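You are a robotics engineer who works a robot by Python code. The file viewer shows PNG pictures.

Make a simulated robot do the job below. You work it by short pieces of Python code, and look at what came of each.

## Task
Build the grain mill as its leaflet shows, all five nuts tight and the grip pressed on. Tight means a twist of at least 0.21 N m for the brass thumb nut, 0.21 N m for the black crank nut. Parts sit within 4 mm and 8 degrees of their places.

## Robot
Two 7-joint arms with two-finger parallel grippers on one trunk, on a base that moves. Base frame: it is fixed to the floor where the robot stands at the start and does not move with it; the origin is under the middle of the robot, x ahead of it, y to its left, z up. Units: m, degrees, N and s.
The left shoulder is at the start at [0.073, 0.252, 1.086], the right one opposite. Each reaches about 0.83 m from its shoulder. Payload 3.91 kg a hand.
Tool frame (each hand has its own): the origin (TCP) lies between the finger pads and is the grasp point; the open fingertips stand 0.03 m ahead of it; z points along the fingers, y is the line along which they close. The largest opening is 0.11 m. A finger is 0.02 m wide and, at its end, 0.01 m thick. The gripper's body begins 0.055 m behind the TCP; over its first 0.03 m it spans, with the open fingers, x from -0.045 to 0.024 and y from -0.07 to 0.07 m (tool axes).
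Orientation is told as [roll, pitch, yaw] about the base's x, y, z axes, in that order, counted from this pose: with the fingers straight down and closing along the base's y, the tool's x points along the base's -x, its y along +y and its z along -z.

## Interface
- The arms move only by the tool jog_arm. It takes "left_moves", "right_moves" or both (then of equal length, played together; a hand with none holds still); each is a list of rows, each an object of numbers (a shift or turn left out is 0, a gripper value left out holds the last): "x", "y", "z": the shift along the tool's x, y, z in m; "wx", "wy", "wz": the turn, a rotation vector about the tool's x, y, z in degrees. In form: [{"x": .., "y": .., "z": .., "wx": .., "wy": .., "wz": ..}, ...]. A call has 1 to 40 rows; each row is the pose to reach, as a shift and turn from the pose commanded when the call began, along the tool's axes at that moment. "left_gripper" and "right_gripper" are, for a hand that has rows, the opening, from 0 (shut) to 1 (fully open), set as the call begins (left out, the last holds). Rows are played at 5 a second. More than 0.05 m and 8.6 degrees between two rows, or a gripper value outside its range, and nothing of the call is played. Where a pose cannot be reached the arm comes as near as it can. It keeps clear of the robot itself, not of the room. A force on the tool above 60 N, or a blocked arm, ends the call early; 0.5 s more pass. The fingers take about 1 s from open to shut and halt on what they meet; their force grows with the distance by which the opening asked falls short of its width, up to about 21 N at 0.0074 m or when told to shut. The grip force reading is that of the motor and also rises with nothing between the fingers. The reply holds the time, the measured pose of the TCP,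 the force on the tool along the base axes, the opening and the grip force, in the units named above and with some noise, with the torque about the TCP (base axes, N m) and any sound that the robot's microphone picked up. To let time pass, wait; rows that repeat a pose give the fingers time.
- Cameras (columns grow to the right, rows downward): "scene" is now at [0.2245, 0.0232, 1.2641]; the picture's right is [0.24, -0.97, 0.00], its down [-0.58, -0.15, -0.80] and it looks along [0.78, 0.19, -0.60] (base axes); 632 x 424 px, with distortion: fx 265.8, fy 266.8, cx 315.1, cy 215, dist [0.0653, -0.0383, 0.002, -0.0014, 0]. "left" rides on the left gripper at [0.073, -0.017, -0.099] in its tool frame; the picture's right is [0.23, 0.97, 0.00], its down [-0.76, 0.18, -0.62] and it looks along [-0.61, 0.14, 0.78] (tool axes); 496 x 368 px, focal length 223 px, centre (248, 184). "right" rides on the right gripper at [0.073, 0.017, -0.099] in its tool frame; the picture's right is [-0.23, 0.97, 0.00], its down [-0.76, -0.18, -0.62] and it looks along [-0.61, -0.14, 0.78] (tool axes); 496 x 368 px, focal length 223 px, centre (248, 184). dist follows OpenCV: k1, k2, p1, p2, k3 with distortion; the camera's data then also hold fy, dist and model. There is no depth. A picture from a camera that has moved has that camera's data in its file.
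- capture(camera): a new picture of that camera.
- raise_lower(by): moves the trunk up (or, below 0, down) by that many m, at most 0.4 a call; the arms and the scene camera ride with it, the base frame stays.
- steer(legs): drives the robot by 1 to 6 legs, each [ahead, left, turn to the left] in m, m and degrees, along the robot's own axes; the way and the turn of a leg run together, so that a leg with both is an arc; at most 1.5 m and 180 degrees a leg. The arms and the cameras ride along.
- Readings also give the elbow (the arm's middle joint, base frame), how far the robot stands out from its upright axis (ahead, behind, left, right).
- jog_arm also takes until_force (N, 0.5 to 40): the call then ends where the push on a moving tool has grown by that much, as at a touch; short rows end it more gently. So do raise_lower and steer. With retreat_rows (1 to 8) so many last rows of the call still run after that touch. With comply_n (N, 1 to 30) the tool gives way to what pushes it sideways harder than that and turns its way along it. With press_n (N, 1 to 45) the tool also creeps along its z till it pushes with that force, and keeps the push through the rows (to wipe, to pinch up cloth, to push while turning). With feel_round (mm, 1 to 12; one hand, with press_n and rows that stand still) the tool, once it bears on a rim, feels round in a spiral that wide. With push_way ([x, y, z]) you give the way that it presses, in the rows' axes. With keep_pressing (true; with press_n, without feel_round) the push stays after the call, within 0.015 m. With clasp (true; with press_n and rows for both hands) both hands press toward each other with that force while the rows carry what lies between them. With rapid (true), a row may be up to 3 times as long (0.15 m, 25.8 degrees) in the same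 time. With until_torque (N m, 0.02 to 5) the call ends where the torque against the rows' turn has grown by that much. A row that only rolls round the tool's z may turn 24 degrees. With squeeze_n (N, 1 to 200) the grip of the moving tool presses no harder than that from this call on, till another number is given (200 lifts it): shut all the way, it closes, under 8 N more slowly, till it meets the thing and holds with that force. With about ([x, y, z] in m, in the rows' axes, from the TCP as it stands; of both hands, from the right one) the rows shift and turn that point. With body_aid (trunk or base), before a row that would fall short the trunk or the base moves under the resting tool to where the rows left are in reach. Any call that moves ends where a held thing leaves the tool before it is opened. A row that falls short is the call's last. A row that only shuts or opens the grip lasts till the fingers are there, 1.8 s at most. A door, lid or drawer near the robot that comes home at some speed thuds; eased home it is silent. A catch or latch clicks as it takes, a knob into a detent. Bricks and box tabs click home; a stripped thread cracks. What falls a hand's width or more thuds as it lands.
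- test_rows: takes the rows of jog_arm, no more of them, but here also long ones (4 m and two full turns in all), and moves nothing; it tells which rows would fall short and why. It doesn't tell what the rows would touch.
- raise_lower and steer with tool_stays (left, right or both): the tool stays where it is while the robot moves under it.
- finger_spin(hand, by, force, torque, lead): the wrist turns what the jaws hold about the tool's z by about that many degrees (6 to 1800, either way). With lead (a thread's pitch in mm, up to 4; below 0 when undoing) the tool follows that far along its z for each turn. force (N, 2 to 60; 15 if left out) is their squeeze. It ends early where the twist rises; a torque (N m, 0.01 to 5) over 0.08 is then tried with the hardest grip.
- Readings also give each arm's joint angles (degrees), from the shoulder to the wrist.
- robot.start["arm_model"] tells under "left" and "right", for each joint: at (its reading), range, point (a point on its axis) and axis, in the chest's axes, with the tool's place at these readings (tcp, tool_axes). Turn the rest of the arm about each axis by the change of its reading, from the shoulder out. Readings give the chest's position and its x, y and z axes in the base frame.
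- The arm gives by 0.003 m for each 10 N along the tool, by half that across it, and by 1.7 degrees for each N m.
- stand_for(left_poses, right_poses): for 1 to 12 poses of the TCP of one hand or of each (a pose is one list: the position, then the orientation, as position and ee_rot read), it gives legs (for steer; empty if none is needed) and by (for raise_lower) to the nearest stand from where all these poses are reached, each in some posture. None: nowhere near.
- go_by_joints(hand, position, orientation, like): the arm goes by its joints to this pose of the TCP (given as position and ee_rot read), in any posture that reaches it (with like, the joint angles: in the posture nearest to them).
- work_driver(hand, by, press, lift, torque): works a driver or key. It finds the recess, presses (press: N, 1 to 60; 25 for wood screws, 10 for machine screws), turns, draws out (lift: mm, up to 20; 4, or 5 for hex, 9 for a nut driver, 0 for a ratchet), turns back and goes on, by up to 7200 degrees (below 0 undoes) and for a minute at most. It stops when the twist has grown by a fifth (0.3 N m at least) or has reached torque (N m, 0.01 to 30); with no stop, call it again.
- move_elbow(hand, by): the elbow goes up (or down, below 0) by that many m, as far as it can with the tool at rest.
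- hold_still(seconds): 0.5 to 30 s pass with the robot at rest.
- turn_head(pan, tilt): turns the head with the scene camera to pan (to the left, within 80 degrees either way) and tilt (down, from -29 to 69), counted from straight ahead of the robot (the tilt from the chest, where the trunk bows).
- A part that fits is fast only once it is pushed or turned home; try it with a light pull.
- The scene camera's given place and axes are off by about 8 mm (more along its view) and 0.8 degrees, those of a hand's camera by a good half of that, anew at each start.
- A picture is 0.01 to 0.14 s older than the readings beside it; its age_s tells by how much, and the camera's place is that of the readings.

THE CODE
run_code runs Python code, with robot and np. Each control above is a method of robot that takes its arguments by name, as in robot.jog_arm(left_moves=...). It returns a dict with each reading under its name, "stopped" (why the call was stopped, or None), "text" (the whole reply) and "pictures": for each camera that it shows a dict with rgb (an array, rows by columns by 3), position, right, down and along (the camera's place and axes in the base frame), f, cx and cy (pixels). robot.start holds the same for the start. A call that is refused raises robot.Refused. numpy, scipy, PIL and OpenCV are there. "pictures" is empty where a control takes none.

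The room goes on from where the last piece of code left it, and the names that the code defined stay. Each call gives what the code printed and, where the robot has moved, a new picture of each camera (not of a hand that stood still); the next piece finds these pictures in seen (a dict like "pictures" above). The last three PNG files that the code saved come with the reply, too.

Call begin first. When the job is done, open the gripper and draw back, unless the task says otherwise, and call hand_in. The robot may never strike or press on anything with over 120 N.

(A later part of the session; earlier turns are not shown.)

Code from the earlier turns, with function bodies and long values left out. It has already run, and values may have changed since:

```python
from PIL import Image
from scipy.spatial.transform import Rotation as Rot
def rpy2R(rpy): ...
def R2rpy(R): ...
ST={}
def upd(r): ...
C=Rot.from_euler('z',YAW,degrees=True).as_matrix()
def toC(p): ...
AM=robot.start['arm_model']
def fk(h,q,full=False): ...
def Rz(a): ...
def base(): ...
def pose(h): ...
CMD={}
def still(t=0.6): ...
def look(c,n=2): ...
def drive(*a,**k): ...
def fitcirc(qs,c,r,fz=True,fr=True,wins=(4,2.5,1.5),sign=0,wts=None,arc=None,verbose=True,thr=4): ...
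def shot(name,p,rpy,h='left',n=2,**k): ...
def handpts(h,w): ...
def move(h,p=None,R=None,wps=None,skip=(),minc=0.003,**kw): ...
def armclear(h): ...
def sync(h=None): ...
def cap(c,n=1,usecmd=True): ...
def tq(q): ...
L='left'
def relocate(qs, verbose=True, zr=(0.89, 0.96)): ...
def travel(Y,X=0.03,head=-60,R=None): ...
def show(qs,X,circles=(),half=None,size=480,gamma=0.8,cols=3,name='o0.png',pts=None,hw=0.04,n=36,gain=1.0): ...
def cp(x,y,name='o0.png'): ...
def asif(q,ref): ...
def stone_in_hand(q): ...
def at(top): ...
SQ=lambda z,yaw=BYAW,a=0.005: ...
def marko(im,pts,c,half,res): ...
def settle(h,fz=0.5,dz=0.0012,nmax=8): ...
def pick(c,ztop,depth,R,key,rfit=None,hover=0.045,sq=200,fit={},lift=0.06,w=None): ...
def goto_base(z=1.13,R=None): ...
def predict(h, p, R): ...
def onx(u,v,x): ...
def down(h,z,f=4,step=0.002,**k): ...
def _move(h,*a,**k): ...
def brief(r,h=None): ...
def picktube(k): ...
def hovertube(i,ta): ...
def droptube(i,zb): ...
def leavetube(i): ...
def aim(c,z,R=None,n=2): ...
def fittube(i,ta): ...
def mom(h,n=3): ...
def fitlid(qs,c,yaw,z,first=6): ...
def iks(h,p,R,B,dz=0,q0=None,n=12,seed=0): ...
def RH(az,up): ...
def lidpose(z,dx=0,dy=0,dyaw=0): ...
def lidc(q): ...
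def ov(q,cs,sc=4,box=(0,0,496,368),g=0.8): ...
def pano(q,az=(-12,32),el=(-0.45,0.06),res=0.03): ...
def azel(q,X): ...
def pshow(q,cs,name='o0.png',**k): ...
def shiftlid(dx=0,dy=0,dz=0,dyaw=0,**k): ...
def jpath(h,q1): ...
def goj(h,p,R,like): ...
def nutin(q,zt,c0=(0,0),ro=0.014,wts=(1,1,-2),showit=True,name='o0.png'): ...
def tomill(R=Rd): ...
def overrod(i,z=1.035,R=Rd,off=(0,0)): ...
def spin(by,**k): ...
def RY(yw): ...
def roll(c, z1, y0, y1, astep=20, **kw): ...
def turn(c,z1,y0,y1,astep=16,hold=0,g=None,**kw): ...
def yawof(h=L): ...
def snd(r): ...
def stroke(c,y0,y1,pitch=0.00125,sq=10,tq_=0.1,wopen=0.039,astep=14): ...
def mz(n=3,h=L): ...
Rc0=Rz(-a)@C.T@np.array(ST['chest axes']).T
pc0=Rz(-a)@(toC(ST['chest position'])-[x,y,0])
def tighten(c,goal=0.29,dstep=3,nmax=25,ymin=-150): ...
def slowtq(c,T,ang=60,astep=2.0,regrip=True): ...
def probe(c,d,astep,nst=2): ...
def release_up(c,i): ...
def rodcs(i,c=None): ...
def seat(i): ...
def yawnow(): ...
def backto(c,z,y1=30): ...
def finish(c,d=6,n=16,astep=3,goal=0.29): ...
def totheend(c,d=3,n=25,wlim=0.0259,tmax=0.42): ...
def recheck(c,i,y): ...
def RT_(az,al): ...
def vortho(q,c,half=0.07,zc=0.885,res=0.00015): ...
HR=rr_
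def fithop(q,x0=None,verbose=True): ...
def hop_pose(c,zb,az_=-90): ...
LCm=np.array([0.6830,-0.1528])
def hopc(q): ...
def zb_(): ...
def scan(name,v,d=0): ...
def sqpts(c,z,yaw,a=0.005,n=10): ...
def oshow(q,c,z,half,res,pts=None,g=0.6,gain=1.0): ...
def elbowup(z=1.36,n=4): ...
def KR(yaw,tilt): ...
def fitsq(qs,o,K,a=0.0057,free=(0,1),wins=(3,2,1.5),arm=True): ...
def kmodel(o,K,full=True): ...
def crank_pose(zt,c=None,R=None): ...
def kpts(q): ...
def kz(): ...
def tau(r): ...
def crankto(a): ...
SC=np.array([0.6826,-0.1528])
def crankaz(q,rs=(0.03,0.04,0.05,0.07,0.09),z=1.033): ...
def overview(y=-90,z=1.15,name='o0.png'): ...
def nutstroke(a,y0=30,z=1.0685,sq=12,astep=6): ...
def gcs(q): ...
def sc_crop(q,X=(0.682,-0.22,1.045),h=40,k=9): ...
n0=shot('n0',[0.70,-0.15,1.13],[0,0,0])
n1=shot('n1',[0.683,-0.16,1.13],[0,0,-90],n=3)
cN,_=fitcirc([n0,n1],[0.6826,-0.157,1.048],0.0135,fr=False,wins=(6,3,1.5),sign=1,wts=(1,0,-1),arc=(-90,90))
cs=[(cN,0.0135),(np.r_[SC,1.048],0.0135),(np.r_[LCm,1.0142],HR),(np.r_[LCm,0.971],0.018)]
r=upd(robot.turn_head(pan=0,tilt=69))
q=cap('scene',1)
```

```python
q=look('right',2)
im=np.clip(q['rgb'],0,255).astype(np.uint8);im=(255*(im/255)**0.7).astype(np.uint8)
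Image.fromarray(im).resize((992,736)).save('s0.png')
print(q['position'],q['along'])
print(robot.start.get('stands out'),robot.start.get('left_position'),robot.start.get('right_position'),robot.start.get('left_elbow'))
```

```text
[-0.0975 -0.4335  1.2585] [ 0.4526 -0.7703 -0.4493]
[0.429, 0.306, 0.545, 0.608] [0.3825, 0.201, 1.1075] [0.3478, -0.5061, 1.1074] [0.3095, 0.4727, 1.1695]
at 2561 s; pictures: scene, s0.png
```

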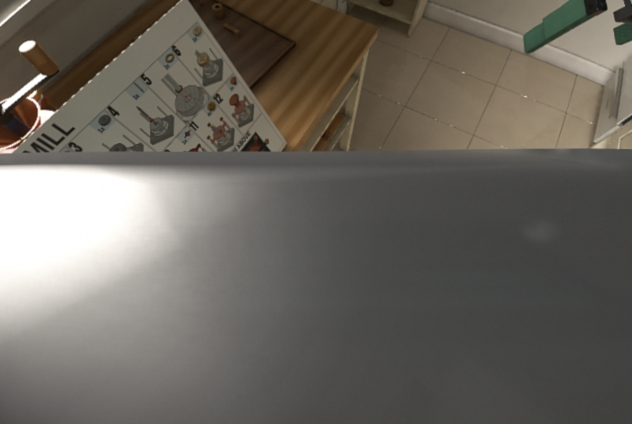

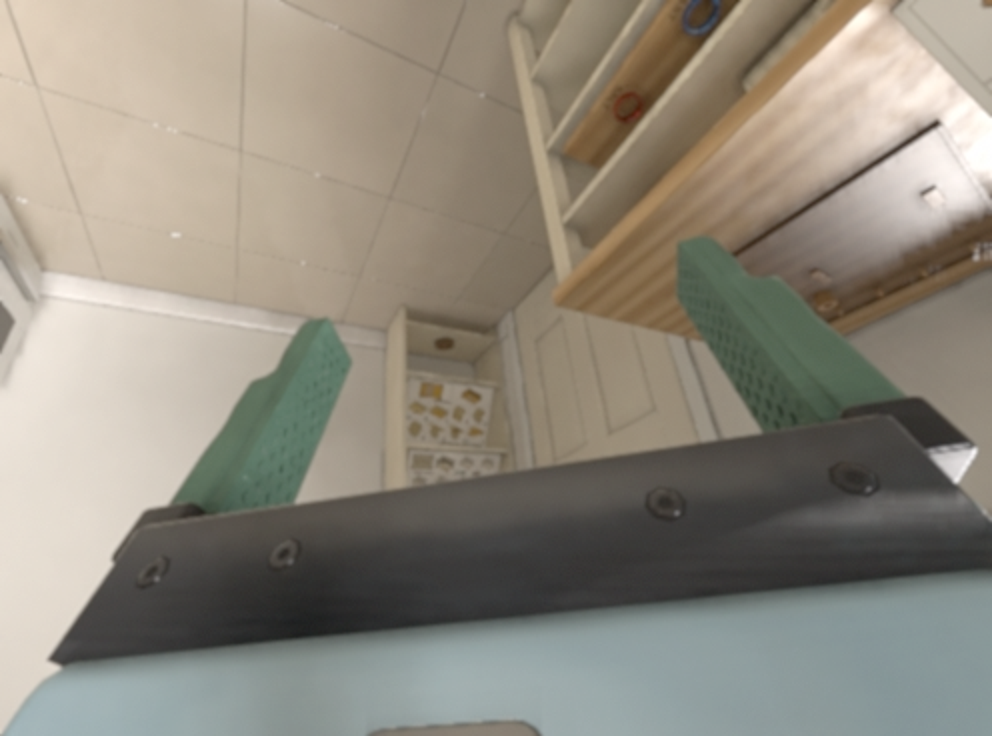

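```python
sync('right');hd=base()[2]
Rn=Rz(hd)@rpy2R([0,20,10])
r=move('right',CMD['right'][0],Rn,skip='all')
q=look('right',2);qb=q
im=np.clip(q['rgb'],0,255).astype(np.uint8);im=(255*(im/255)**0.7).astype(np.uint8)
Image.fromarray(im).resize((992,736)).save('s0.png')
print(q['position'],q['along'])
```

```text
right p [-0.0418 -0.5267  1.2002] rot [  0.1  20.1 -50.3] F [-0.   0.7  1.6] M [ 0.01 -0.04  0.01] w 0.11 gf 0.1 elb [-0.29 -0.5   1.32] q [ 121   54  -91  103  118 -116   45]
[-0.0503 -0.4902  1.3188] [ 0.0865 -0.3214 -0.943 ]
at 2563 s; pictures: scene, right, s0.png
```

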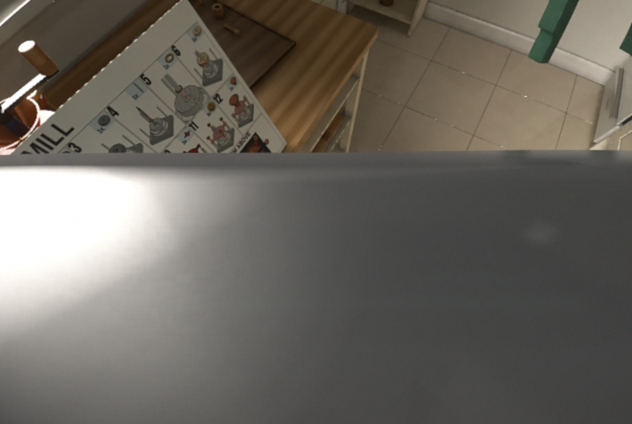

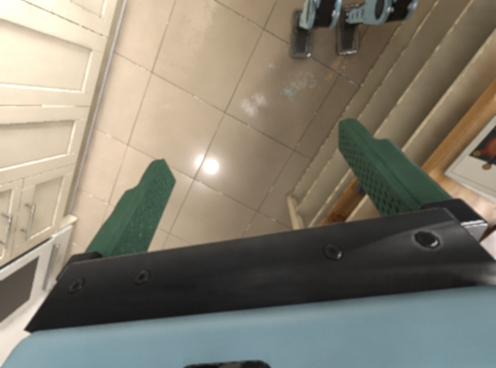

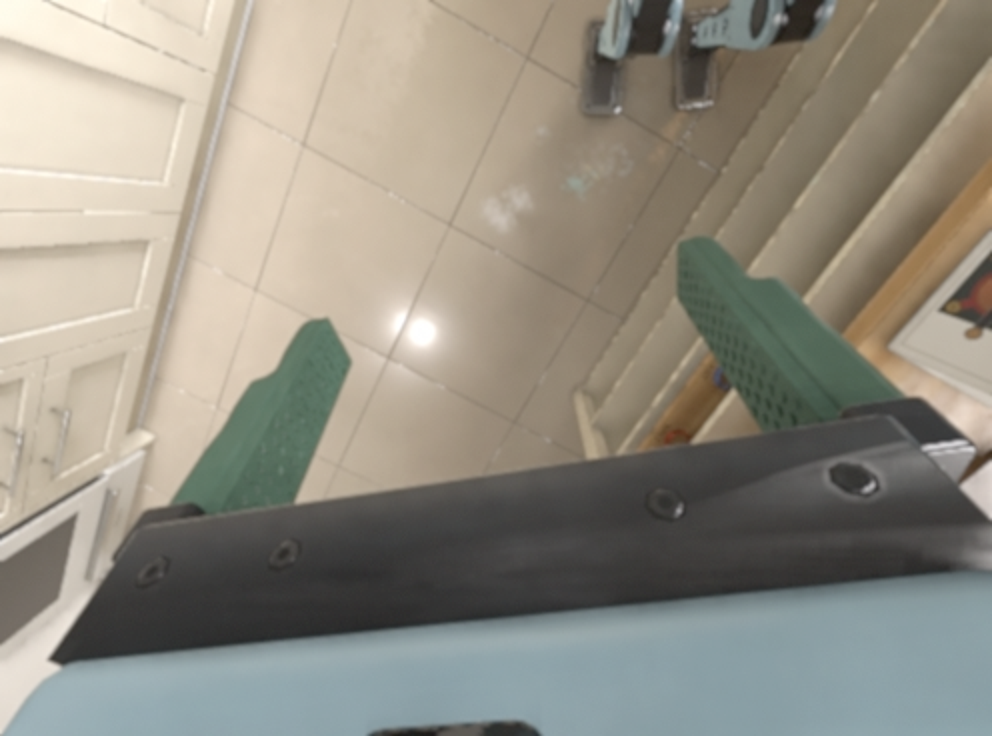

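```python
def ray(q,u,v):
    d=np.array(q['along'])+np.array(q['right'])*(u-q['cx'])/q['f']+np.array(q['down'])*(v-q['cy'])/q['f'];return np.array(q['position']),d
bx,by,hd=base()
for n,(u,v),zs in [('toeR',(302,57),[0.02]),('toeL',(347,54),[0.02]),('kneeR',(325,27),[0.35,0.45,0.55]),('kneeL',(395,20),[0.35,0.45,0.55]),('shelf foot',(292,197),[0.0]),('shelf bottom',(360,85),[0.05,0.1]),('counter edge',(440,155),[0.85])]:
    o,d=ray(qb,u,v)
    for z in zs:
        P=o+d*(z-o[2])/d[2];print(n,z,P.round(3),'rel',(Rz(-hd)@(P-[bx,by,0])).round(3))
def RP(az,pitch,camup):
    # fingers toward az, pitched down by pitch; fingers close horizontally
    u=np.array([np.cos(np.radians(az)),np.sin(np.radians(az)),0]);a=np.radians(pitch)
    z=np.cos(a)*u+np.sin(a)*np.array([0,0,-1.]);x=(np.sin(a)*u+np.cos(a)*np.array([0,0,1.]))*(1 if camup else -1)
    return np.stack([x,np.cross(z,x),z],1)
def P6(p,R): return [float(v) for v in list(C@np.array(p))+list(R2rpy(C@R))]
for az,pi in [(50,40),(30,40),(60,30),(20,50)]:
  for cu in (0,1):
    r=robot.stand_for(left_poses=[P6([0.683,-0.153,1.0685],RY(-90))],right_poses=[P6([0.675,-0.27,1.07],RP(az,pi,cu))])
    print(az,pi,cu,r['text'])
```

```text
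toeR 0.02 [ 0.001 -0.194  0.02 ] rel [ 0.109 -0.101  0.02 ]
toeL 0.02 [ 0.192 -0.084  0.02 ] rel [0.109 0.121 0.02 ]
kneeR 0.35 [ 0.01 -0.15  0.35] rel [ 0.076 -0.07   0.35 ]
kneeR 0.45 [ 0.004 -0.185  0.45 ] rel [ 0.103 -0.093  0.45 ]
kneeR 0.55 [-0.002 -0.221  0.55 ] rel [ 0.131 -0.116  0.55 ]
kneeL 0.35 [ 0.217 -0.026  0.35 ] rel [0.071 0.17  0.35 ]
kneeL 0.45 [ 0.189 -0.074  0.45 ] rel [0.099 0.123 0.45 ]
kneeL 0.55 [ 0.162 -0.122  0.55 ] rel [0.127 0.075 0.55 ]
shelf foot 0.0 [ 0.359 -0.884  0.   ] rel [ 0.886 -0.133  0.   ]
shelf bottom 0.05 [ 0.325 -0.179  0.05 ] rel [0.257 0.189 0.05 ]
shelf bottom 0.1 [ 0.31  -0.191  0.1  ] rel [0.261 0.17  0.1  ]
counter edge 0.85 [ 0.304 -0.41   0.85 ] rel [0.448 0.056 0.85 ]
50 40 0 legs: None
by: None
50 40 1 legs: None
by: None
30 40 0 legs: None
by: None
30 40 1 legs: None
by: None
60 30 0 legs: None
by: None
60 30 1 legs: None
by: None
20 50 0 legs: None
by: None
20 50 1 legs: None
by: None
at 2563 s; pictures: scene
```

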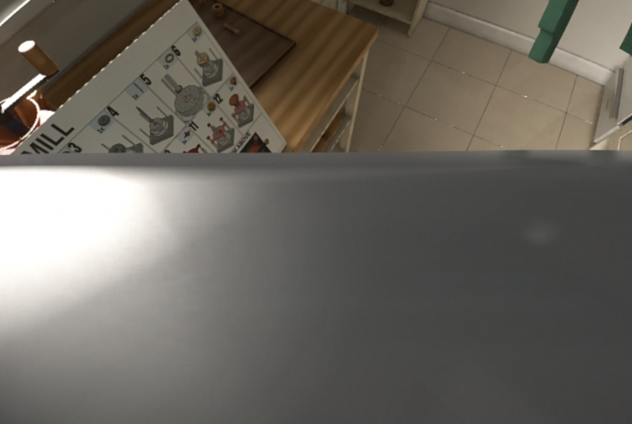

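```python
EDGE=np.array([[0.478,y,1.118] for y in np.linspace(-0.447,-0.012,60)]+[[0.478-t*0.168,-0.447,1.118-t*0.268] for t in np.linspace(0,1,20)]+[[0.478-t*0.168,-0.012,1.118-t*0.268] for t in np.linspace(0,1,20)])
def lclear(h,q,B):
    Rc=Rz(B[2])@Rc0;pc=np.array([B[0],B[1],0])+Rz(B[2])@pc0;pts=pc+fk(h,q,True)[2]@Rc.T;out=[]
    for A,B_,r_ in((pts[1],pts[3],0.065),(pts[3],pts[3],0.08),(pts[3],pts[5],0.068)):
        Ln=A+np.linspace(0,1,20)[:,None]*(B_-A);out.append(round(float(np.linalg.norm(Ln[:,None]-EDGE,axis=2).min()-r_),3))
    return out
G=np.array([0.680,-0.265,1.062])
for B in [(0.07,-0.28,-8),(0.08,-0.25,-10),(0.09,-0.30,-5)]:
    print('B',B)
    for yw in(-90,0,90,180):
        s=iks(L,np.array([0.683,-0.153,1.0685]),RY(yw),B,n=8)
        print(' L',yw,[(a[0],a[1].tolist(),a[2].tolist(),lclear(L,a[1],B)) for a in s[:1]])
    for az,pi in[(50,40),(70,35),(85,30)]:
        for cu in(0,1):
            R=RP(az,pi,cu);s=iks('right',G-R[:,2]*0.012,R,B,n=8)
            seen_=[];
            for a in s:
                if not any(np.abs(a[1]-b[1]).max()<15 for b in seen_): seen_.append(a)
            print(' R',az,pi,cu,[(a[0],a[1].tolist(),a[2].tolist(),lclear('right',a[1],B)) for a in seen_[:2]])
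```

```text
B (0.07, -0.28, -8)
 L -90 [(21.2, [99.0, 26.0, -84.0, 63.0, -94.0, 94.0, 135.0], [0.44, 0.04, 1.24], [0.075, 0.06, 0.062])]
 L 0 [(29.6, [107.0, 26.0, -101.0, 63.0, -81.0, 85.0, -136.0], [0.44, 0.04, 1.28], [0.107, 0.092, 0.089])]
 L 90 [(34.2, [112.0, 24.0, -111.0, 63.0, 107.0, -81.0, 133.0], [0.44, 0.04, 1.3], [0.126, 0.111, 0.105])]
 L 180 [(24.1, [117.0, 22.0, -123.0, 63.0, -63.0, 75.0, 41.0], [0.44, 0.02, 1.33], [0.146, 0.131, 0.118])]
 R 50 40 0 [(5.3, [123.0, -3.0, -142.0, 72.0, 14.0, 9.0, 117.0], [0.37, -0.54, 1.35], [0.211, 0.196, 0.052]), (1.2, [70.0, 2.0, -49.0, 72.0, -127.0, 62.0, 171.0], [0.35, -0.56, 1.1], [0.088, 0.073, -0.034])]
 R 50 40 1 [(32.3, [84.0, 9.0, -73.0, 72.0, -111.0, 48.0, 1.0], [0.36, -0.6, 1.16], [0.129, 0.114, -0.0]), (20.9, [115.0, 4.0, -126.0, 72.0, -56.0, 14.0, -7.0], [0.37, -0.58, 1.32], [0.192, 0.177, 0.044])]
 R 70 35 0 [(31.3, [87.0, 8.0, -78.0, 58.0, -72.0, 46.0, 136.0], [0.37, -0.6, 1.18], [0.126, 0.111, 0.013]), (23.7, [109.0, 4.0, -123.0, 58.0, -6.0, 31.0, 106.0], [0.38, -0.58, 1.28], [0.165, 0.15, 0.048])]
 R 70 35 1 [(31.8, [90.0, 9.0, -83.0, 58.0, -66.0, 43.0, -46.0], [0.37, -0.6, 1.19], [0.135, 0.12, 0.023]), (27.6, [107.0, 5.0, -119.0, 58.0, -13.0, 31.0, -70.0], [0.38, -0.58, 1.27], [0.161, 0.146, 0.044])]
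 R 85 30 0 [(23.0, [97.0, 0.0, -104.0, 35.0, -19.0, 57.0, 96.0], [0.38, -0.55, 1.22], [0.108, 0.093, 0.031]), (6.4, [106.0, -6.0, -141.0, 35.0, -155.0, -58.0, -98.0], [0.38, -0.52, 1.26], [0.119, 0.104, 0.04])]
 R 85 30 1 [(23.1, [88.0, 0.0, -77.0, 35.0, -51.0, 62.0, -75.0], [0.38, -0.55, 1.18], [0.092, 0.077, 0.011]), (22.8, [98.0, -0.0, -107.0, 35.0, -15.0, 57.0, -85.0], [0.38, -0.55, 1.22], [0.111, 0.096, 0.035])]
B (0.08, -0.25, -10)
 L -90 [(18.9, [96.0, 27.0, -80.0, 68.0, -97.0, 96.0, 140.0], [0.46, 0.06, 1.23], [0.071, 0.056, 0.056])]
 L 0 [(29.1, [107.0, 27.0, -100.0, 67.0, -82.0, 86.0, -130.0], [0.46, 0.06, 1.28], [0.112, 0.098, 0.094])]
 L 90 [(33.3, [113.0, 25.0, -112.0, 68.0, 107.0, -80.0, 139.0], [0.46, 0.06, 1.31], [0.132, 0.119, 0.111])]
 L 180 [(11.1, [88.0, 24.0, -65.0, 68.0, -108.0, 104.0, 48.0], [0.46, 0.05, 1.19], [0.033, 0.018, 0.023])]
 R 50 40 0 [(7.8, [123.0, 0.0, -139.0, 75.0, 7.0, 9.0, 120.0], [0.37, -0.54, 1.35], [0.211, 0.196, 0.054]), (1.2, [71.0, 6.0, -52.0, 75.0, -122.0, 61.0, 171.0], [0.34, -0.56, 1.1], [0.091, 0.076, -0.031])]
 R 50 40 1 [(35.3, [85.0, 12.0, -76.0, 75.0, -107.0, 46.0, -1.0], [0.36, -0.6, 1.17], [0.13, 0.115, -0.002]), (31.6, [76.0, 9.0, -60.0, 75.0, -117.0, 56.0, -6.0], [0.35, -0.58, 1.12], [0.108, 0.093, -0.017])]
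 R 70 35 0 [(33.8, [88.0, 11.0, -80.0, 61.0, -68.0, 46.0, 134.0], [0.37, -0.59, 1.18], [0.128, 0.113, 0.015]), (28.7, [107.0, 8.0, -118.0, 61.0, -14.0, 32.0, 109.0], [0.37, -0.58, 1.27], [0.162, 0.147, 0.044])]
 R 70 35 1 [(34.2, [91.0, 11.0, -86.0, 61.0, -62.0, 43.0, -48.0], [0.37, -0.59, 1.2], [0.132, 0.117, 0.019]), (26.6, [73.0, 4.0, -48.0, 61.0, -99.0, 64.0, -44.0], [0.35, -0.55, 1.11], [0.085, 0.07, -0.018])]
 R 85 30 0 [(25.7, [97.0, 3.0, -103.0, 39.0, -21.0, 58.0, 96.0], [0.38, -0.54, 1.22], [0.108, 0.093, 0.031]), (6.8, [107.0, -4.0, -140.0, 39.0, -155.0, -58.0, -100.0], [0.38, -0.52, 1.26], [0.121, 0.106, 0.04])]
 R 85 30 1 [(26.1, [94.0, 3.0, -96.0, 39.0, -29.0, 59.0, -82.0], [0.38, -0.55, 1.21], [0.101, 0.086, 0.021]), (25.9, [89.0, 3.0, -79.0, 39.0, -48.0, 63.0, -76.0], [0.38, -0.54, 1.19], [0.093, 0.078, 0.015])]
B (0.09, -0.3, -5)
 L -90 [(20.8, [98.0, 26.0, -84.0, 67.0, -94.0, 94.0, 135.0], [0.45, 0.04, 1.24], [0.069, 0.054, 0.056])]
 L 0 [(29.0, [107.0, 26.0, -99.0, 67.0, -82.0, 86.0, -135.0], [0.45, 0.04, 1.28], [0.107, 0.092, 0.091])]
 L 90 [(26.4, [117.0, 23.0, -121.0, 67.0, 114.0, -75.0, 132.0], [0.44, 0.03, 1.32], [0.146, 0.132, 0.119])]
 L 180 [(18.3, [121.0, 20.0, -129.0, 67.0, -58.0, 71.0, 40.0], [0.44, 0.02, 1.34], [0.162, 0.149, 0.131])]
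 R 50 40 0 [(13.9, [104.0, 13.0, -105.0, 80.0, -101.0, 29.0, -158.0], [0.41, -0.63, 1.26], [0.175, 0.16, 0.039]), (5.3, [88.0, 14.0, -81.0, 80.0, -114.0, 45.0, -167.0], [0.4, -0.63, 1.18], [0.145, 0.13, 0.016])]
 R 50 40 1 [(34.6, [78.0, 12.0, -67.0, 80.0, -121.0, 54.0, 7.0], [0.39, -0.62, 1.13], [0.128, 0.113, -0.005]), (19.0, [118.0, 6.0, -128.0, 80.0, -84.0, 11.0, 24.0], [0.4, -0.59, 1.33], [0.202, 0.187, 0.05])]
 R 70 35 0 [(26.1, [90.0, 14.0, -84.0, 69.0, -74.0, 39.0, 146.0], [0.4, -0.63, 1.19], [0.148, 0.133, 0.037]), (22.5, [112.0, 9.0, -124.0, 69.0, -7.0, 23.0, 109.0], [0.41, -0.61, 1.3], [0.186, 0.171, 0.063])]
 R 70 35 1 [(37.2, [88.0, 14.0, -82.0, 69.0, -76.0, 41.0, -33.0], [0.4, -0.63, 1.18], [0.145, 0.13, 0.031]), (29.1, [71.0, 6.0, -49.0, 69.0, -105.0, 61.0, -34.0], [0.38, -0.59, 1.1], [0.096, 0.081, -0.003])]
 R 85 30 0 [(32.2, [97.0, 9.0, -102.0, 53.0, -26.0, 47.0, 103.0], [0.41, -0.6, 1.22], [0.134, 0.119, 0.051]), (6.6, [112.0, 0.0, -140.0, 53.0, -151.0, -47.0, -103.0], [0.41, -0.56, 1.29], [0.153, 0.138, 0.066])]
 R 85 30 1 [(32.3, [88.0, 9.0, -80.0, 53.0, -52.0, 53.0, -67.0], [0.4, -0.6, 1.18], [0.118, 0.103, 0.04]), (30.5, [103.0, 7.0, -114.0, 53.0, -9.0, 45.0, -85.0], [0.41, -0.6, 1.25], [0.143, 0.128, 0.06])]
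at 2563 s; pictures: none, as the robot has not moved
```

```python
B1=(0.09,-0.33,-5)
Rr=RP(80,35,0)
for q0 in ([97,9,-102,53,-26,47,103],[88,14,-80,60,-60,50,125],[108,9,-120,60,-10,35,100]):
    s=iks('right',G-Rr[:,2]*0.012,Rr,B1,q0=np.array(q0,float));print([(a[0],a[1].tolist(),a[2].tolist(),a[3].tolist(),lclear('right',a[1],B1)) for a in s])
# pre-pose relative to the base
Bn=base()
prel=np.array([0.46,-0.27,1.24]);Rrel=RP(50,35,0)
pp=np.array([Bn[0],Bn[1],0])+Rz(Bn[2])@prel;RR=Rz(Bn[2])@Rrel
s=iks('right',pp,RR,Bn,n=14)
for a in s: print(a[0],a[1].tolist(),a[2],a[3],jpath('right',a[1]))
print(pp)
```

```text
[(28.5, [102.0, 5.0, -108.0, 56.0, -28.0, 39.0, 114.0], [0.41, -0.61, 1.25], [0.65, -0.43, 1.18], [0.154, 0.139, 0.06])]
[(29.8, [93.0, 7.0, -89.0, 56.0, -54.0, 45.0, 125.0], [0.41, -0.62, 1.2], [0.65, -0.43, 1.18], [0.141, 0.126, 0.052])]
[(26.5, [106.0, 3.0, -118.0, 56.0, -12.0, 37.0, 106.0], [0.41, -0.6, 1.27], [0.65, -0.43, 1.18], [0.158, 0.143, 0.062])]
26.9 [58.0, 55.0, -13.0, 117.0, 89.0, -80.0, -5.0] [-0.33 -0.46  1.13] [-0.13 -0.56  1.35] [('leaflet', 0.237), ('counter', 0.391), ('blockA', 0.608)]
19.4 [-12.0, 115.0, 28.0, 117.0, -46.0, 30.0, 153.0] [-0.39 -0.41  1.38] [-0.13 -0.56  1.35] [('leaflet', 0.271), ('counter', 0.377), ('blockA', 0.621)]
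19.4 [-12.0, 115.0, 28.0, 117.0, -46.0, 30.0, 153.0] [-0.39 -0.41  1.38] [-0.13 -0.56  1.35] [('leaflet', 0.271), ('counter', 0.377), ('blockA', 0.621)]
19.0 [-3.0, 128.0, 10.0, 117.0, -11.0, 23.0, 123.0] [-0.36 -0.38  1.44] [-0.13 -0.56  1.35] [('leaflet', 0.273), ('counter', 0.383), ('blockA', 0.629)]
6.6 [-1.0, 140.0, 1.0, 117.0, -153.0, -25.0, -91.0] [-0.32 -0.36  1.49] [-0.13 -0.56  1.35] [('leaflet', 0.272), ('counter', 0.415), ('blockA', 0.638)]
5.8 [158.0, -17.0, 138.0, 117.0, -87.0, -84.0, -129.0] [-0.01 -0.32  1.51] [-0.13 -0.56  1.35] [('leaflet', 0.273), ('counter', 0.426), ('blockA', 0.638)]
5.7 [158.0, -17.0, 138.0, 117.0, -87.0, -84.0, -129.0] [-0.01 -0.32  1.51] [-0.13 -0.56  1.35] [('leaflet', 0.273), ('counter', 0.426), ('blockA', 0.638)]
1.7 [109.0, 76.0, -82.0, 117.0, -72.0, 50.0, 170.0] [-0.4  -0.44  1.27] [-0.13 -0.56  1.35] [('leaflet', 0.262), ('counter', 0.385), ('blockA', 0.611)]
0.4 [97.0, 75.0, -68.0, 117.0, -75.0, 53.0, 172.0] [-0.4  -0.44  1.25] [-0.13 -0.56  1.35] [('leaflet', 0.261), ('counter', 0.382), ('blockA', 0.607)]
[ 0.0281 -0.5826  1.24  ]
at 2563 s; pictures: none, as the robot has not moved
```

```python
hd=base()[2]
move('right',CMD['right'][0]+[0,0,0.03],Rz(hd)@rpy2R([0,-25,10]),skip='all')
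sync(L)
move(L,wps=[([0.683,-0.16,1.19],RY(-90)),([0.63,-0.15,1.20],RY(-70))],step=0.02)
print(armclear(L))
upd(robot.turn_head(pan=35,tilt=35))
drive(0.03,-0.18,-60,tool_stays='left');print(armclear(L),ST['left_joint angles'],toC(ST['left_elbow']).round(2),pose(L)[0])
drive(0.03,-0.18,-35,tool_stays='left');print(armclear(L),ST['left_joint angles'],toC(ST['left_elbow']).round(2),pose(L)[0],pose('right')[0])
```

```text
right p [-0.0415 -0.5269  1.2309] rot [  0.1 -25.4 -50.4] F [ 0.3 -1.   0.2] M [-0.01 -0.06 -0.02] w 0.11 gf 0.1 elb [-0.38 -0.44  1.3 ] q [128  72 -86 130  96 -90  49]
left p [ 0.6294 -0.1514  1.2006] rot [ -0.1  -0.3 -69.8] F [0.3 0.2 0. ] M [-0.03  0.01  0.01] w 0.1098 gf 0.0 elb [0.55 0.15 1.38] q [ -3 115  21 102 115 -89  10]
[0.168, 0.237, 0.221]
base [  0.031   -0.1219 -60.2   ] stopped None [0.411, 0.28, 0.648, 0.625] [0.0534, -0.1097, 1.2481]
['stops so far: 1', 'cut short: leg 1']
[0.121, 0.165, 0.169] [19.8, 98.1, 10.9, 108.3, 104.1, -105.5, 10.6] [0.55 0.13 1.3 ] [ 0.6304 -0.1507  1.2002]
base [  0.0271  -0.13   -60.2   ] stopped None [0.409, 0.28, 0.648, 0.625] [0.0565, -0.1187, 1.2487]
['stops so far: 1', 'cut short: leg 1']
[0.101, 0.138, 0.146] [26.2, 92.4, 9.4, 109.0, 100.6, -112.0, 11.2] [0.56 0.12 1.27] [ 0.6315 -0.1515  1.2009] [-0.0428 -0.6077  1.229 ]
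at 2573 s; pictures: scene, right, left
```

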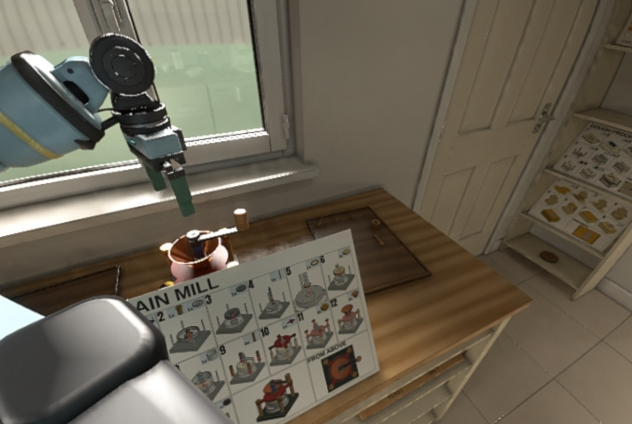

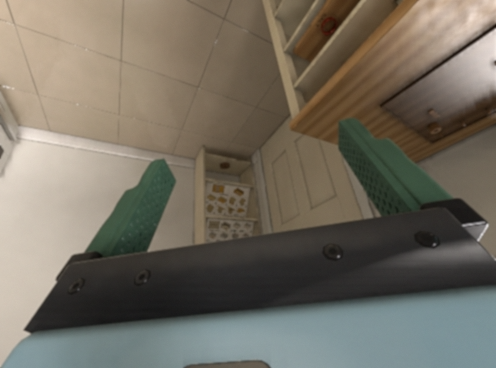

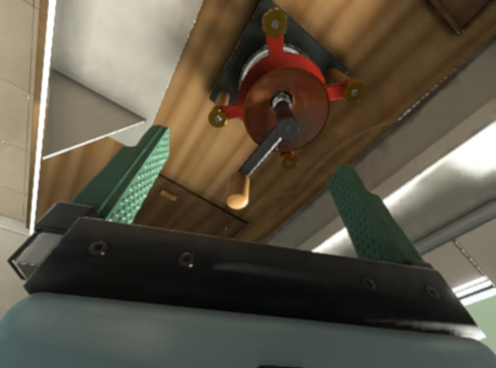

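```python
def st(): print(armclear(L),ST['left_joint angles'],toC(ST['left_elbow']).round(2),pose(L)[0],pose('right')[0])
r=upd(robot.move_elbow(hand=L,by=0.08));still(0.5);sync();st()
x,y,a=base()
drive(x,y,-40,tool_stays='left');st()
```

```text
[0.139, 0.194, 0.192] [29.0, 106.0, -4.7, 108.9, 109.0, -97.6, 7.3] [0.54 0.14 1.34] [ 0.6315 -0.1516  1.2008] [-0.0427 -0.6078  1.229 ]
base [  0.0296  -0.1296 -39.9   ] stopped None [0.522, 0.28, 0.55, 0.626] [0.0558, -0.1206, 1.2508]
['stops so far: 1']
[0.212, 0.261, 0.237] [-24.7, 136.2, 32.4, 90.7, 126.4, -78.4, -6.0] [0.47 0.11 1.43] [ 0.6314 -0.1514  1.2011] [ 0.1267 -0.6044  1.2295]
at 2579 s; pictures: scene, right
```

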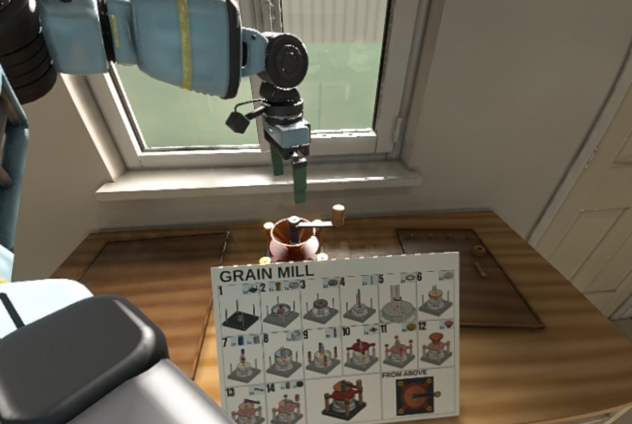

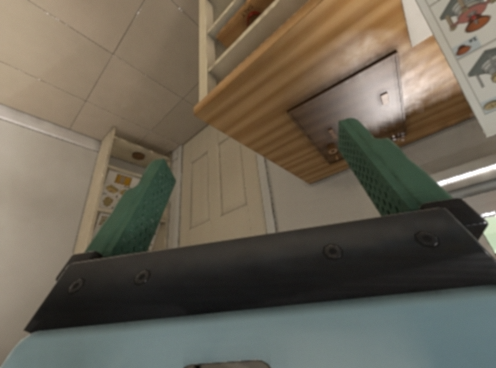

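```python
Bn=base()
def jfull(h,q1):
    Rc=C.T@np.array(ST['chest axes']).T;pc=toC(ST['chest position']);q0=np.array(ST[h+'_joint angles'])
    for t in np.linspace(0,1,7):
        q=q0+t*(np.array(q1)-q0);a,b,pts=fk(h,q,True);print('  ',round(t,2),(pc+Rc@a).round(2),(Rc@b)[:,2].round(2),'elb',(pc+Rc@pts[3]).round(2),'wr',(pc+Rc@pts[5]).round(2),lclear(h,q,base()))
for p in ([0.60,-0.15,1.22],):
  for q0 in([125,45,-115,90,115,-80,0],[110,45,-100,90,105,-90,0]):
    s=iks(L,np.array(p),RY(-70),Bn,q0=np.array(q0,float))
    print(s,jpath(L,s[0][1]));jfull(L,s[0][1])
```

```text
[(19.5, array([ 139.,   55., -115.,   95.,  112.,  -95.,    6.]), array([0.5 , 0.14, 1.37]), array([ 0.6 , -0.15,  1.41]))] [('blkin', 0.054), ('leaflet', 0.055), ('shaft', 0.058)]
   0.0 [ 0.63 -0.15  1.2 ] [ 0.  0. -1.] elb [0.47 0.11 1.44] wr [ 0.63 -0.15  1.39] [0.217, 0.265, 0.24]
   0.17 [0.67 0.01 1.24] [ 0.05 -0.1  -0.99] elb [0.43 0.23 1.42] wr [0.66 0.03 1.43] [0.237, 0.317, 0.276]
   0.33 [0.66 0.09 1.19] [-0.02 -0.27 -0.96] elb [0.41 0.3  1.35] wr [0.67 0.14 1.37] [0.238, 0.32, 0.272]
   0.5 [0.65 0.05 1.13] [-0.17 -0.41 -0.9 ] elb [0.42 0.3  1.27] wr [0.68 0.13 1.3 ] [0.223, 0.279, 0.225]
   0.67 [ 0.63 -0.04  1.11] [-0.29 -0.4  -0.87] elb [0.47 0.25 1.24] wr [0.69 0.04 1.28] [0.189, 0.216, 0.167]
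   0.83 [ 0.61 -0.13  1.15] [-0.26 -0.24 -0.93] elb [0.51 0.18 1.27] wr [ 0.66 -0.08  1.33] [0.163, 0.178, 0.154]
   1.0 [ 0.6  -0.16  1.22] [-0.01 -0.01 -1.  ] elb [0.51 0.13 1.37] wr [ 0.6  -0.16  1.41] [0.189, 0.216, 0.21]
[(11.5, array([ 125.,   57.,  -96.,   95.,  105., -103.,    9.]), array([0.52, 0.14, 1.33]), array([ 0.6 , -0.15,  1.41]))] [('leaflet', 0.064), ('blkin', 0.072), ('shaft', 0.075)]
   0.0 [ 0.63 -0.15  1.2 ] [ 0.  0. -1.] elb [0.47 0.11 1.44] wr [ 0.63 -0.15  1.39] [0.217, 0.265, 0.24]
   0.17 [ 0.67 -0.    1.24] [ 0.05 -0.07 -1.  ] elb [0.43 0.22 1.42] wr [0.66 0.01 1.43] [0.236, 0.313, 0.275]
   0.33 [0.66 0.08 1.2 ] [-0.01 -0.21 -0.98] elb [0.41 0.29 1.36] wr [0.67 0.12 1.39] [0.238, 0.318, 0.274]
   0.5 [0.65 0.07 1.14] [-0.14 -0.33 -0.93] elb [0.42 0.3  1.28] wr [0.68 0.13 1.32] [0.225, 0.283, 0.235]
   0.67 [ 0.64 -0.01  1.12] [-0.25 -0.34 -0.91] elb [0.46 0.26 1.24] wr [0.69 0.05 1.29] [0.193, 0.223, 0.179]
   0.83 [ 0.62 -0.1   1.15] [-0.24 -0.21 -0.95] elb [0.51 0.19 1.25] wr [ 0.66 -0.06  1.33] [0.158, 0.172, 0.151]
   1.0 [ 0.6  -0.16  1.21] [-0.01  0.   -1.  ] elb [0.52 0.13 1.33] wr [ 0.61 -0.16  1.4 ] [0.165, 0.181, 0.183]
at 2579 s; pictures: none, as the robot has not moved
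```

```python
move(L,wps=[([0.62,-0.12,1.25],RY(-70)),([0.60,0.08,1.25],RY(-60))],step=0.03);st()
Bn=base()
for q0 in([130,70,-115,95,110,-90,0],):
    s=iks(L,np.array([0.60,0.04,1.27]),RY(-60),Bn,q0=np.array(q0,float))
    print(s,jpath(L,s[0][1]));jfull(L,s[0][1])
```

```text
left p [0.5979 0.0824 1.2512] rot [  0.2   0.1 -60.1] F [-0.6 -0.6  0.6] M [-0.01  0.    0.  ] w 0.1098 gf 0.1 elb [0.4  0.3  1.36] q [  33  110   -4  105  113 -103   -7]
[0.238, 0.325, 0.277] [32.8, 109.5, -3.7, 104.6, 112.7, -103.1, -7.3] [0.4  0.3  1.36] [0.5979 0.0824 1.2512] [ 0.1267 -0.6044  1.2296]
[(0.0, array([ 169.,   79., -129.,  102.,  107., -115.,    2.]), array([0.45, 0.27, 1.32]), array([0.6 , 0.04, 1.46]))] [('leaflet', 0.087), ('hopperin', 0.22), ('nut0', 0.226)]
   0.0 [0.6  0.08 1.25] [ 0.  0. -1.] elb [0.4  0.3  1.36] wr [0.6  0.08 1.44] [0.241, 0.328, 0.279]
   0.17 [0.6  0.11 1.23] [-0.05 -0.1  -0.99] elb [0.39 0.32 1.32] wr [0.61 0.12 1.42] [0.239, 0.321, 0.272]
   0.33 [0.6  0.1  1.21] [-0.1  -0.17 -0.98] elb [0.4  0.32 1.28] wr [0.62 0.13 1.39] [0.232, 0.301, 0.255]
   0.5 [0.6  0.07 1.2 ] [-0.14 -0.19 -0.97] elb [0.42 0.31 1.26] wr [0.62 0.11 1.38] [0.222, 0.276, 0.236]
   0.67 [0.6  0.05 1.21] [-0.13 -0.16 -0.98] elb [0.44 0.29 1.26] wr [0.63 0.08 1.39] [0.212, 0.257, 0.225]
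   0.83 [0.6  0.03 1.23] [-0.08 -0.09 -0.99] elb [0.45 0.27 1.29] wr [0.62 0.05 1.42] [0.211, 0.253, 0.232]
   1.0 [0.6  0.04 1.27] [ 0.01 -0.   -1.  ] elb [0.45 0.27 1.32] wr [0.6  0.04 1.46] [0.219, 0.27, 0.255]
at 2582 s; pictures: scene, left
```

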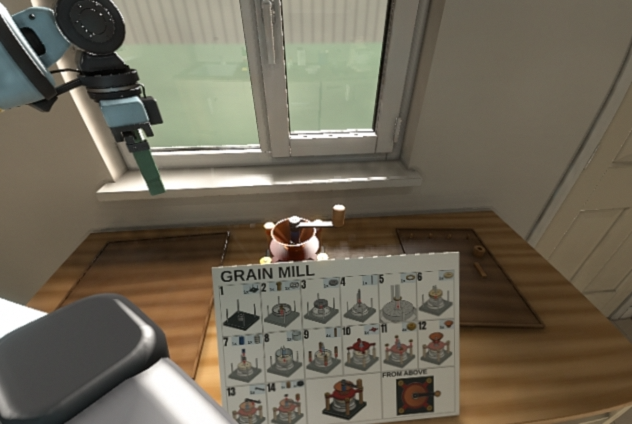

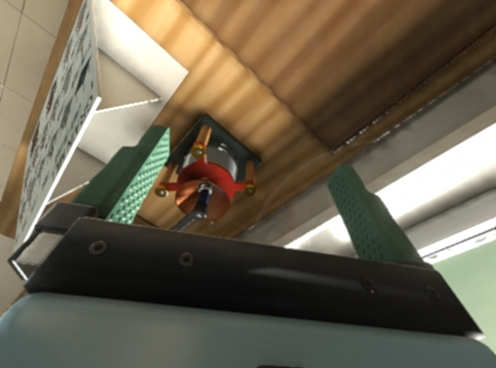

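```python
Rt=Rot.from_rotvec([0,np.radians(-22),0]).as_matrix()@RY(-60);pt=np.array([0.69,0.04,1.26]);print(Rt[:,2])
s=iks(L,pt,Rt,Bn,q0=np.array([130,70,-110,95,105,-85,0],float));print(s,jpath(L,s[0][1]));jfull(L,s[0][1])
if s[0][0]>10 and jpath(L,s[0][1])[0][1]>0.06:
    goj(L,pt,Rt,s[0][1]);st()
```

```text
[ 0.3746  0.     -0.9272]
[(11.0, array([ 143.,   81., -104.,  100.,   82., -104.,   -6.]), array([0.46, 0.26, 1.3 ]), array([0.62, 0.04, 1.44]))] [('leaflet', 0.126), ('wall', 0.189), ('hopperin', 0.198)]
   0.0 [0.6  0.08 1.25] [ 0.  0. -1.] elb [0.4  0.3  1.36] wr [0.6  0.08 1.44] [0.241, 0.328, 0.279]
   0.17 [0.61 0.11 1.23] [ 0.03 -0.06 -1.  ] elb [0.39 0.32 1.32] wr [0.61 0.12 1.42] [0.239, 0.321, 0.274]
   0.33 [0.63 0.11 1.21] [ 0.05 -0.11 -0.99] elb [0.4  0.32 1.29] wr [0.62 0.13 1.4 ] [0.233, 0.305, 0.26]
   0.5 [0.64 0.09 1.2 ] [ 0.09 -0.13 -0.99] elb [0.42 0.31 1.27] wr [0.63 0.12 1.39] [0.225, 0.282, 0.243]
   0.67 [0.66 0.07 1.2 ] [ 0.15 -0.11 -0.98] elb [0.44 0.29 1.26] wr [0.63 0.09 1.39] [0.215, 0.261, 0.229]
   0.83 [0.68 0.05 1.22] [ 0.25 -0.07 -0.97] elb [0.45 0.27 1.27] wr [0.63 0.06 1.41] [0.208, 0.248, 0.225]
   1.0 [0.69 0.03 1.26] [ 0.38 -0.   -0.93] elb [0.46 0.26 1.3 ] wr [0.62 0.03 1.44] [0.208, 0.248, 0.235]
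left p [0.6894 0.0404 1.2606] rot [ 19.2 -10.8 -61.9] F [ 1.  -0.6 -1.2] M [ 0.05 -0.02  0.02] w 0.1098 gf 0.0 elb [0.46 0.26 1.29] q [ 128   82  -88  100   80 -106   -7]
[0.207, 0.243, 0.231] [127.3, 81.9, -88.2, 100.0, 80.1, -105.9, -7.0] [0.46 0.26 1.29] [0.6894 0.0404 1.2606] [ 0.1268 -0.6033  1.2297]
at 2587 s; pictures: scene, left
```

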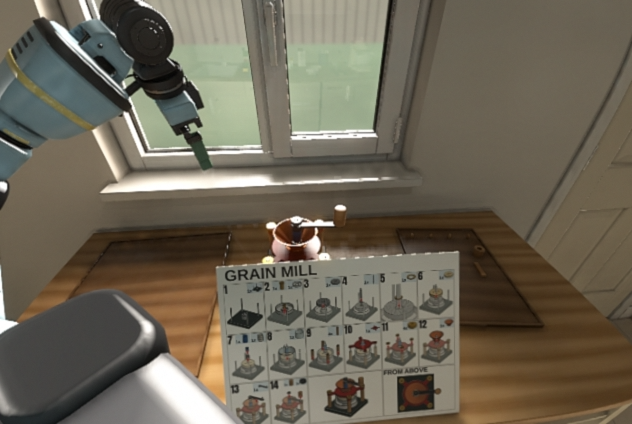

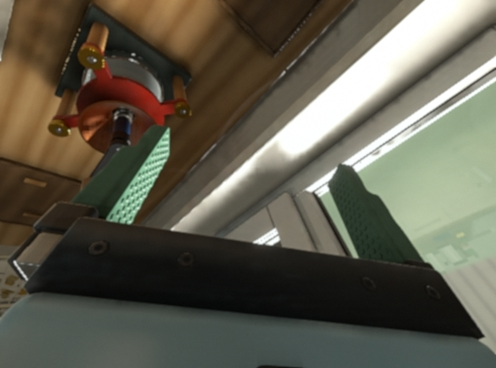

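```python
move(L,[0.67,-0.07,1.24],Rt,step=0.03);st()
x,y,a=base()
drive(x,y,-20,tool_stays='left');st()
assert min(armclear(L))>0.05
drive(0.03,-0.32,-20,tool_stays='left');st()
upd(robot.turn_head(pan=15,tilt=35))
```

```text
left p [ 0.6705 -0.0711  1.2389] rot [ 19.2 -10.7 -61.9] F [ 0.5 -0.8 -0.6] M [ 0.01 -0.   -0.01] w 0.1098 gf 0.1 elb [0.5  0.2  1.31] q [ 121   70  -88  102   81 -103    8]
[0.183, 0.204, 0.193] [121.1, 69.5, -88.1, 102.0, 80.9, -102.9, 8.5] [0.5  0.2  1.31] [ 0.6705 -0.0711  1.2389] [ 0.1267 -0.6034  1.2294]
base [  0.0288  -0.1327 -20.3   ] stopped None [0.637, 0.28, 0.502, 0.625] [0.0497, -0.1196, 1.2554]
['stops so far: 1']
[0.222, 0.215, 0.201] [117.4, 38.1, -89.8, 79.9, 82.5, -93.2, 0.6] [0.44 0.18 1.34] [ 0.6714 -0.0722  1.2389] [ 0.2819 -0.5429  1.2293]
base [  0.0296  -0.3147 -20.2   ] stopped None [0.57, 0.28, 0.601, 0.625] [0.0933, -0.3008, 1.2541]
['stops so far: 1']
[0.183, 0.172, 0.17] [118.8, 63.0, -87.7, 89.1, 82.4, -94.1, -15.4] [0.39 0.12 1.31] [ 0.6726 -0.0703  1.2394] [ 0.2844 -0.7288  1.2299]
at 2599 s; pictures: scene, right, left
```

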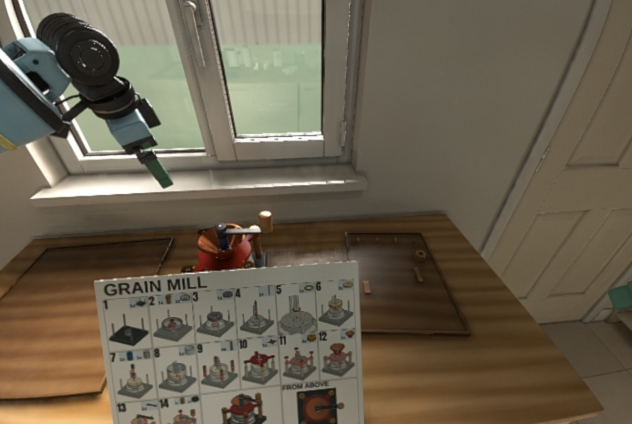

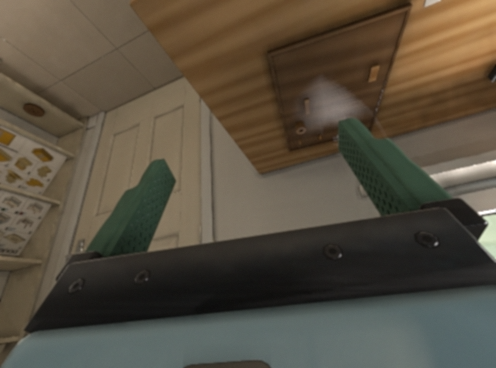

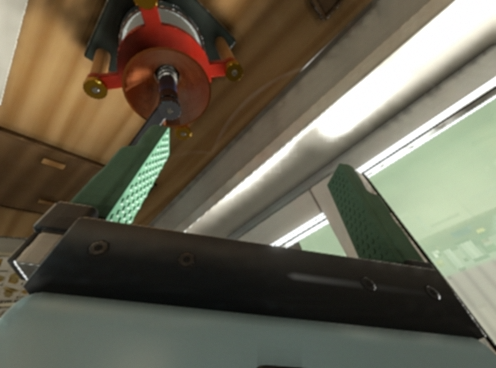

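```python
x,y,a=base()
drive(x,y,-5,tool_stays='left');st()
drive(0.088,-0.328,base()[2],tool_stays='left');st()
upd(robot.turn_head(pan=10,tilt=30));print(ST['trunk travel left (down, up)'],ST['chest position'],ST['right_joint angles'])
```

```text
base [ 0.0321 -0.3151 -5.1   ] stopped None [0.682, 0.28, 0.499, 0.625] [0.0928, -0.303, 1.255]
['stops so far: 1']
[0.198, 0.183, 0.179] [114.8, 37.5, -86.2, 69.6, 83.5, -89.0, -23.2] [0.35 0.09 1.32] [ 0.6718 -0.0694  1.2387] [ 0.3825 -0.6477  1.2303]
base [ 0.0339 -0.3195 -5.1   ] stopped stopped in leg 1: the robot was blocked (the scanner: something stands in the base's way); the commanded pose is now the measured one [0.678, 0.28, 0.503, 0.625] [0.0954, -0.3025, 1.254]
['stops so far: 2', "stopped in leg 1: the robot was blocked (the scanner: something stands in the base's way); the commanded pose is now the measured one"]
[0.198, 0.183, 0.178] [114.8, 38.2, -86.1, 70.7, 83.5, -89.1, -22.8] [0.36 0.09 1.33] [ 0.6721 -0.0709  1.2405] [ 0.3843 -0.6484  1.2291]
[-0.504, 0.011] [0.0954, -0.3024, 1.254] [122.4, 71.3, -84.3, 129.1, 94.1, -89.7, 49.0]
at 2607 s; pictures: scene, right
```

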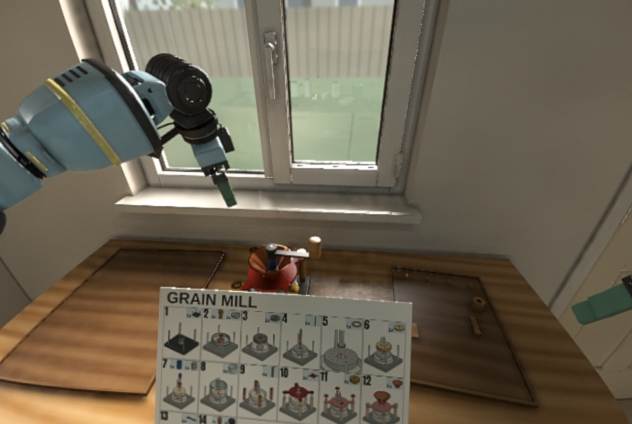

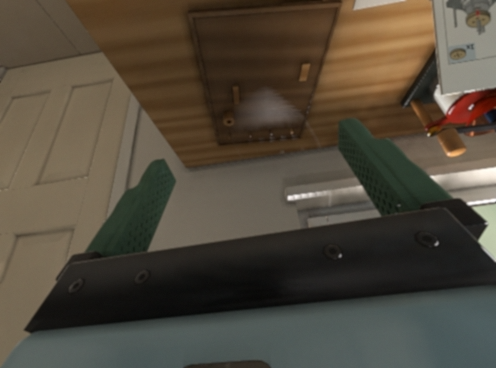

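```python
from scipy.spatial import cKDTree
SCx=np.array([0.6826,-0.1545])
HR=handpts('right',0.04);HL=handpts(L,0.04)
def leafd(X):
    # distance to the leaflet as a slanted sheet with a prop behind it
    d=np.linalg.norm(X[:,None]-EDGE[None],axis=2).min(1)
    ins=(X[:,2]<1.118)&(X[:,1]>-0.447)&(X[:,1]<-0.012)
    d[ins]=np.minimum(d[ins],X[ins,0]-0.485)
    return d.min()
LT={y:cKDTree(np.vstack([np.r_[SCx,1.0685]+HL[::2]@RY(y+dy).T for dy in(-30,-15,0,15,30)])) for y in range(-180,180,30)}
def shl(B,s): 
    return np.array([B[0],B[1],0])+Rz(B[2])@(pc0+Rc0@np.array([0.02,0.252*s,0]))
res=[]
for th in(-91,-105,-120,-135):
  g=np.r_[SCx+0.108*np.array([np.cos(np.radians(th)),np.sin(np.radians(th))]),1.066]
  for az in(20,35,50,65):
    for pi in(40,50,60):
      for cu in(0,1):
        R=RP(az,pi,cu);p=g-R[:,2]*0.018;X=p+HR[::2]@R.T;w=p-R[:,2]*0.19
        ld=leafd(X);lw=np.linalg.norm(EDGE-w,axis=1).min()-0.068
        hh=max((LT[y].query(X)[0].min(),y) for y in LT)
        best=min((max(np.linalg.norm(shl((0.033,Y,h),1)-np.r_[SCx,1.2585]),np.linalg.norm(shl((0.033,Y,h),-1)-w)),Y,h) for Y in np.arange(-0.36,-0.12,0.02) for h in range(-30,1,2))
        if min(ld,lw,hh[0])>0.025: res.append((round(best[0],3),th,az,pi,cu,round(ld,3),round(lw,3),round(hh[0],3),hh[1],round(best[1],2),best[2]))
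for r_ in sorted(res): print([float(v) for v in r_])
```

```text
[0.587, -105.0, 50.0, 40.0, 0.0, 0.026, 0.042, 0.043, 120.0, -0.28, -14.0]
[0.587, -105.0, 50.0, 40.0, 1.0, 0.029, 0.042, 0.049, -120.0, -0.28, -14.0]
[0.591, -120.0, 65.0, 40.0, 0.0, 0.032, 0.049, 0.053, -120.0, -0.26, -14.0]
[0.597, -105.0, 50.0, 50.0, 0.0, 0.029, 0.073, 0.03, 120.0, -0.24, -14.0]
[0.597, -105.0, 50.0, 50.0, 1.0, 0.047, 0.073, 0.027, -120.0, -0.24, -14.0]
[0.598, -120.0, 65.0, 50.0, 0.0, 0.034, 0.075, 0.041, -120.0, -0.24, -14.0]
[0.598, -120.0, 65.0, 50.0, 1.0, 0.035, 0.075, 0.026, -120.0, -0.24, -14.0]
[0.6, -91.0, 50.0, 40.0, 0.0, 0.052, 0.061, 0.039, -120.0, -0.26, -12.0]
[0.6, -91.0, 50.0, 40.0, 1.0, 0.055, 0.061, 0.038, -120.0, -0.26, -12.0]
[0.604, -105.0, 65.0, 40.0, 0.0, 0.058, 0.068, 0.053, -120.0, -0.26, -12.0]
[0.604, -105.0, 65.0, 40.0, 1.0, 0.047, 0.068, 0.046, -120.0, -0.26, -12.0]
[0.608, -120.0, 65.0, 60.0, 0.0, 0.046, 0.099, 0.026, -120.0, -0.2, -14.0]
[0.609, -105.0, 65.0, 50.0, 0.0, 0.061, 0.093, 0.039, -120.0, -0.26, -10.0]
[0.609, -105.0, 65.0, 50.0, 1.0, 0.061, 0.093, 0.027, 150.0, -0.26, -10.0]
[0.61, -91.0, 50.0, 50.0, 0.0, 0.055, 0.091, 0.027, -120.0, -0.26, -10.0]
[0.616, -91.0, 65.0, 40.0, 0.0, 0.084, 0.09, 0.046, -120.0, -0.28, -8.0]
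[0.616, -91.0, 65.0, 40.0, 1.0, 0.073, 0.09, 0.043, 150.0, -0.28, -8.0]
[0.622, -91.0, 65.0, 50.0, 0.0, 0.087, 0.113, 0.031, -120.0, -0.28, -6.0]
[0.622, -91.0, 65.0, 50.0, 1.0, 0.086, 0.113, 0.036, -90.0, -0.28, -6.0]
at 2607 s; pictures: none, as the robot has not moved
```

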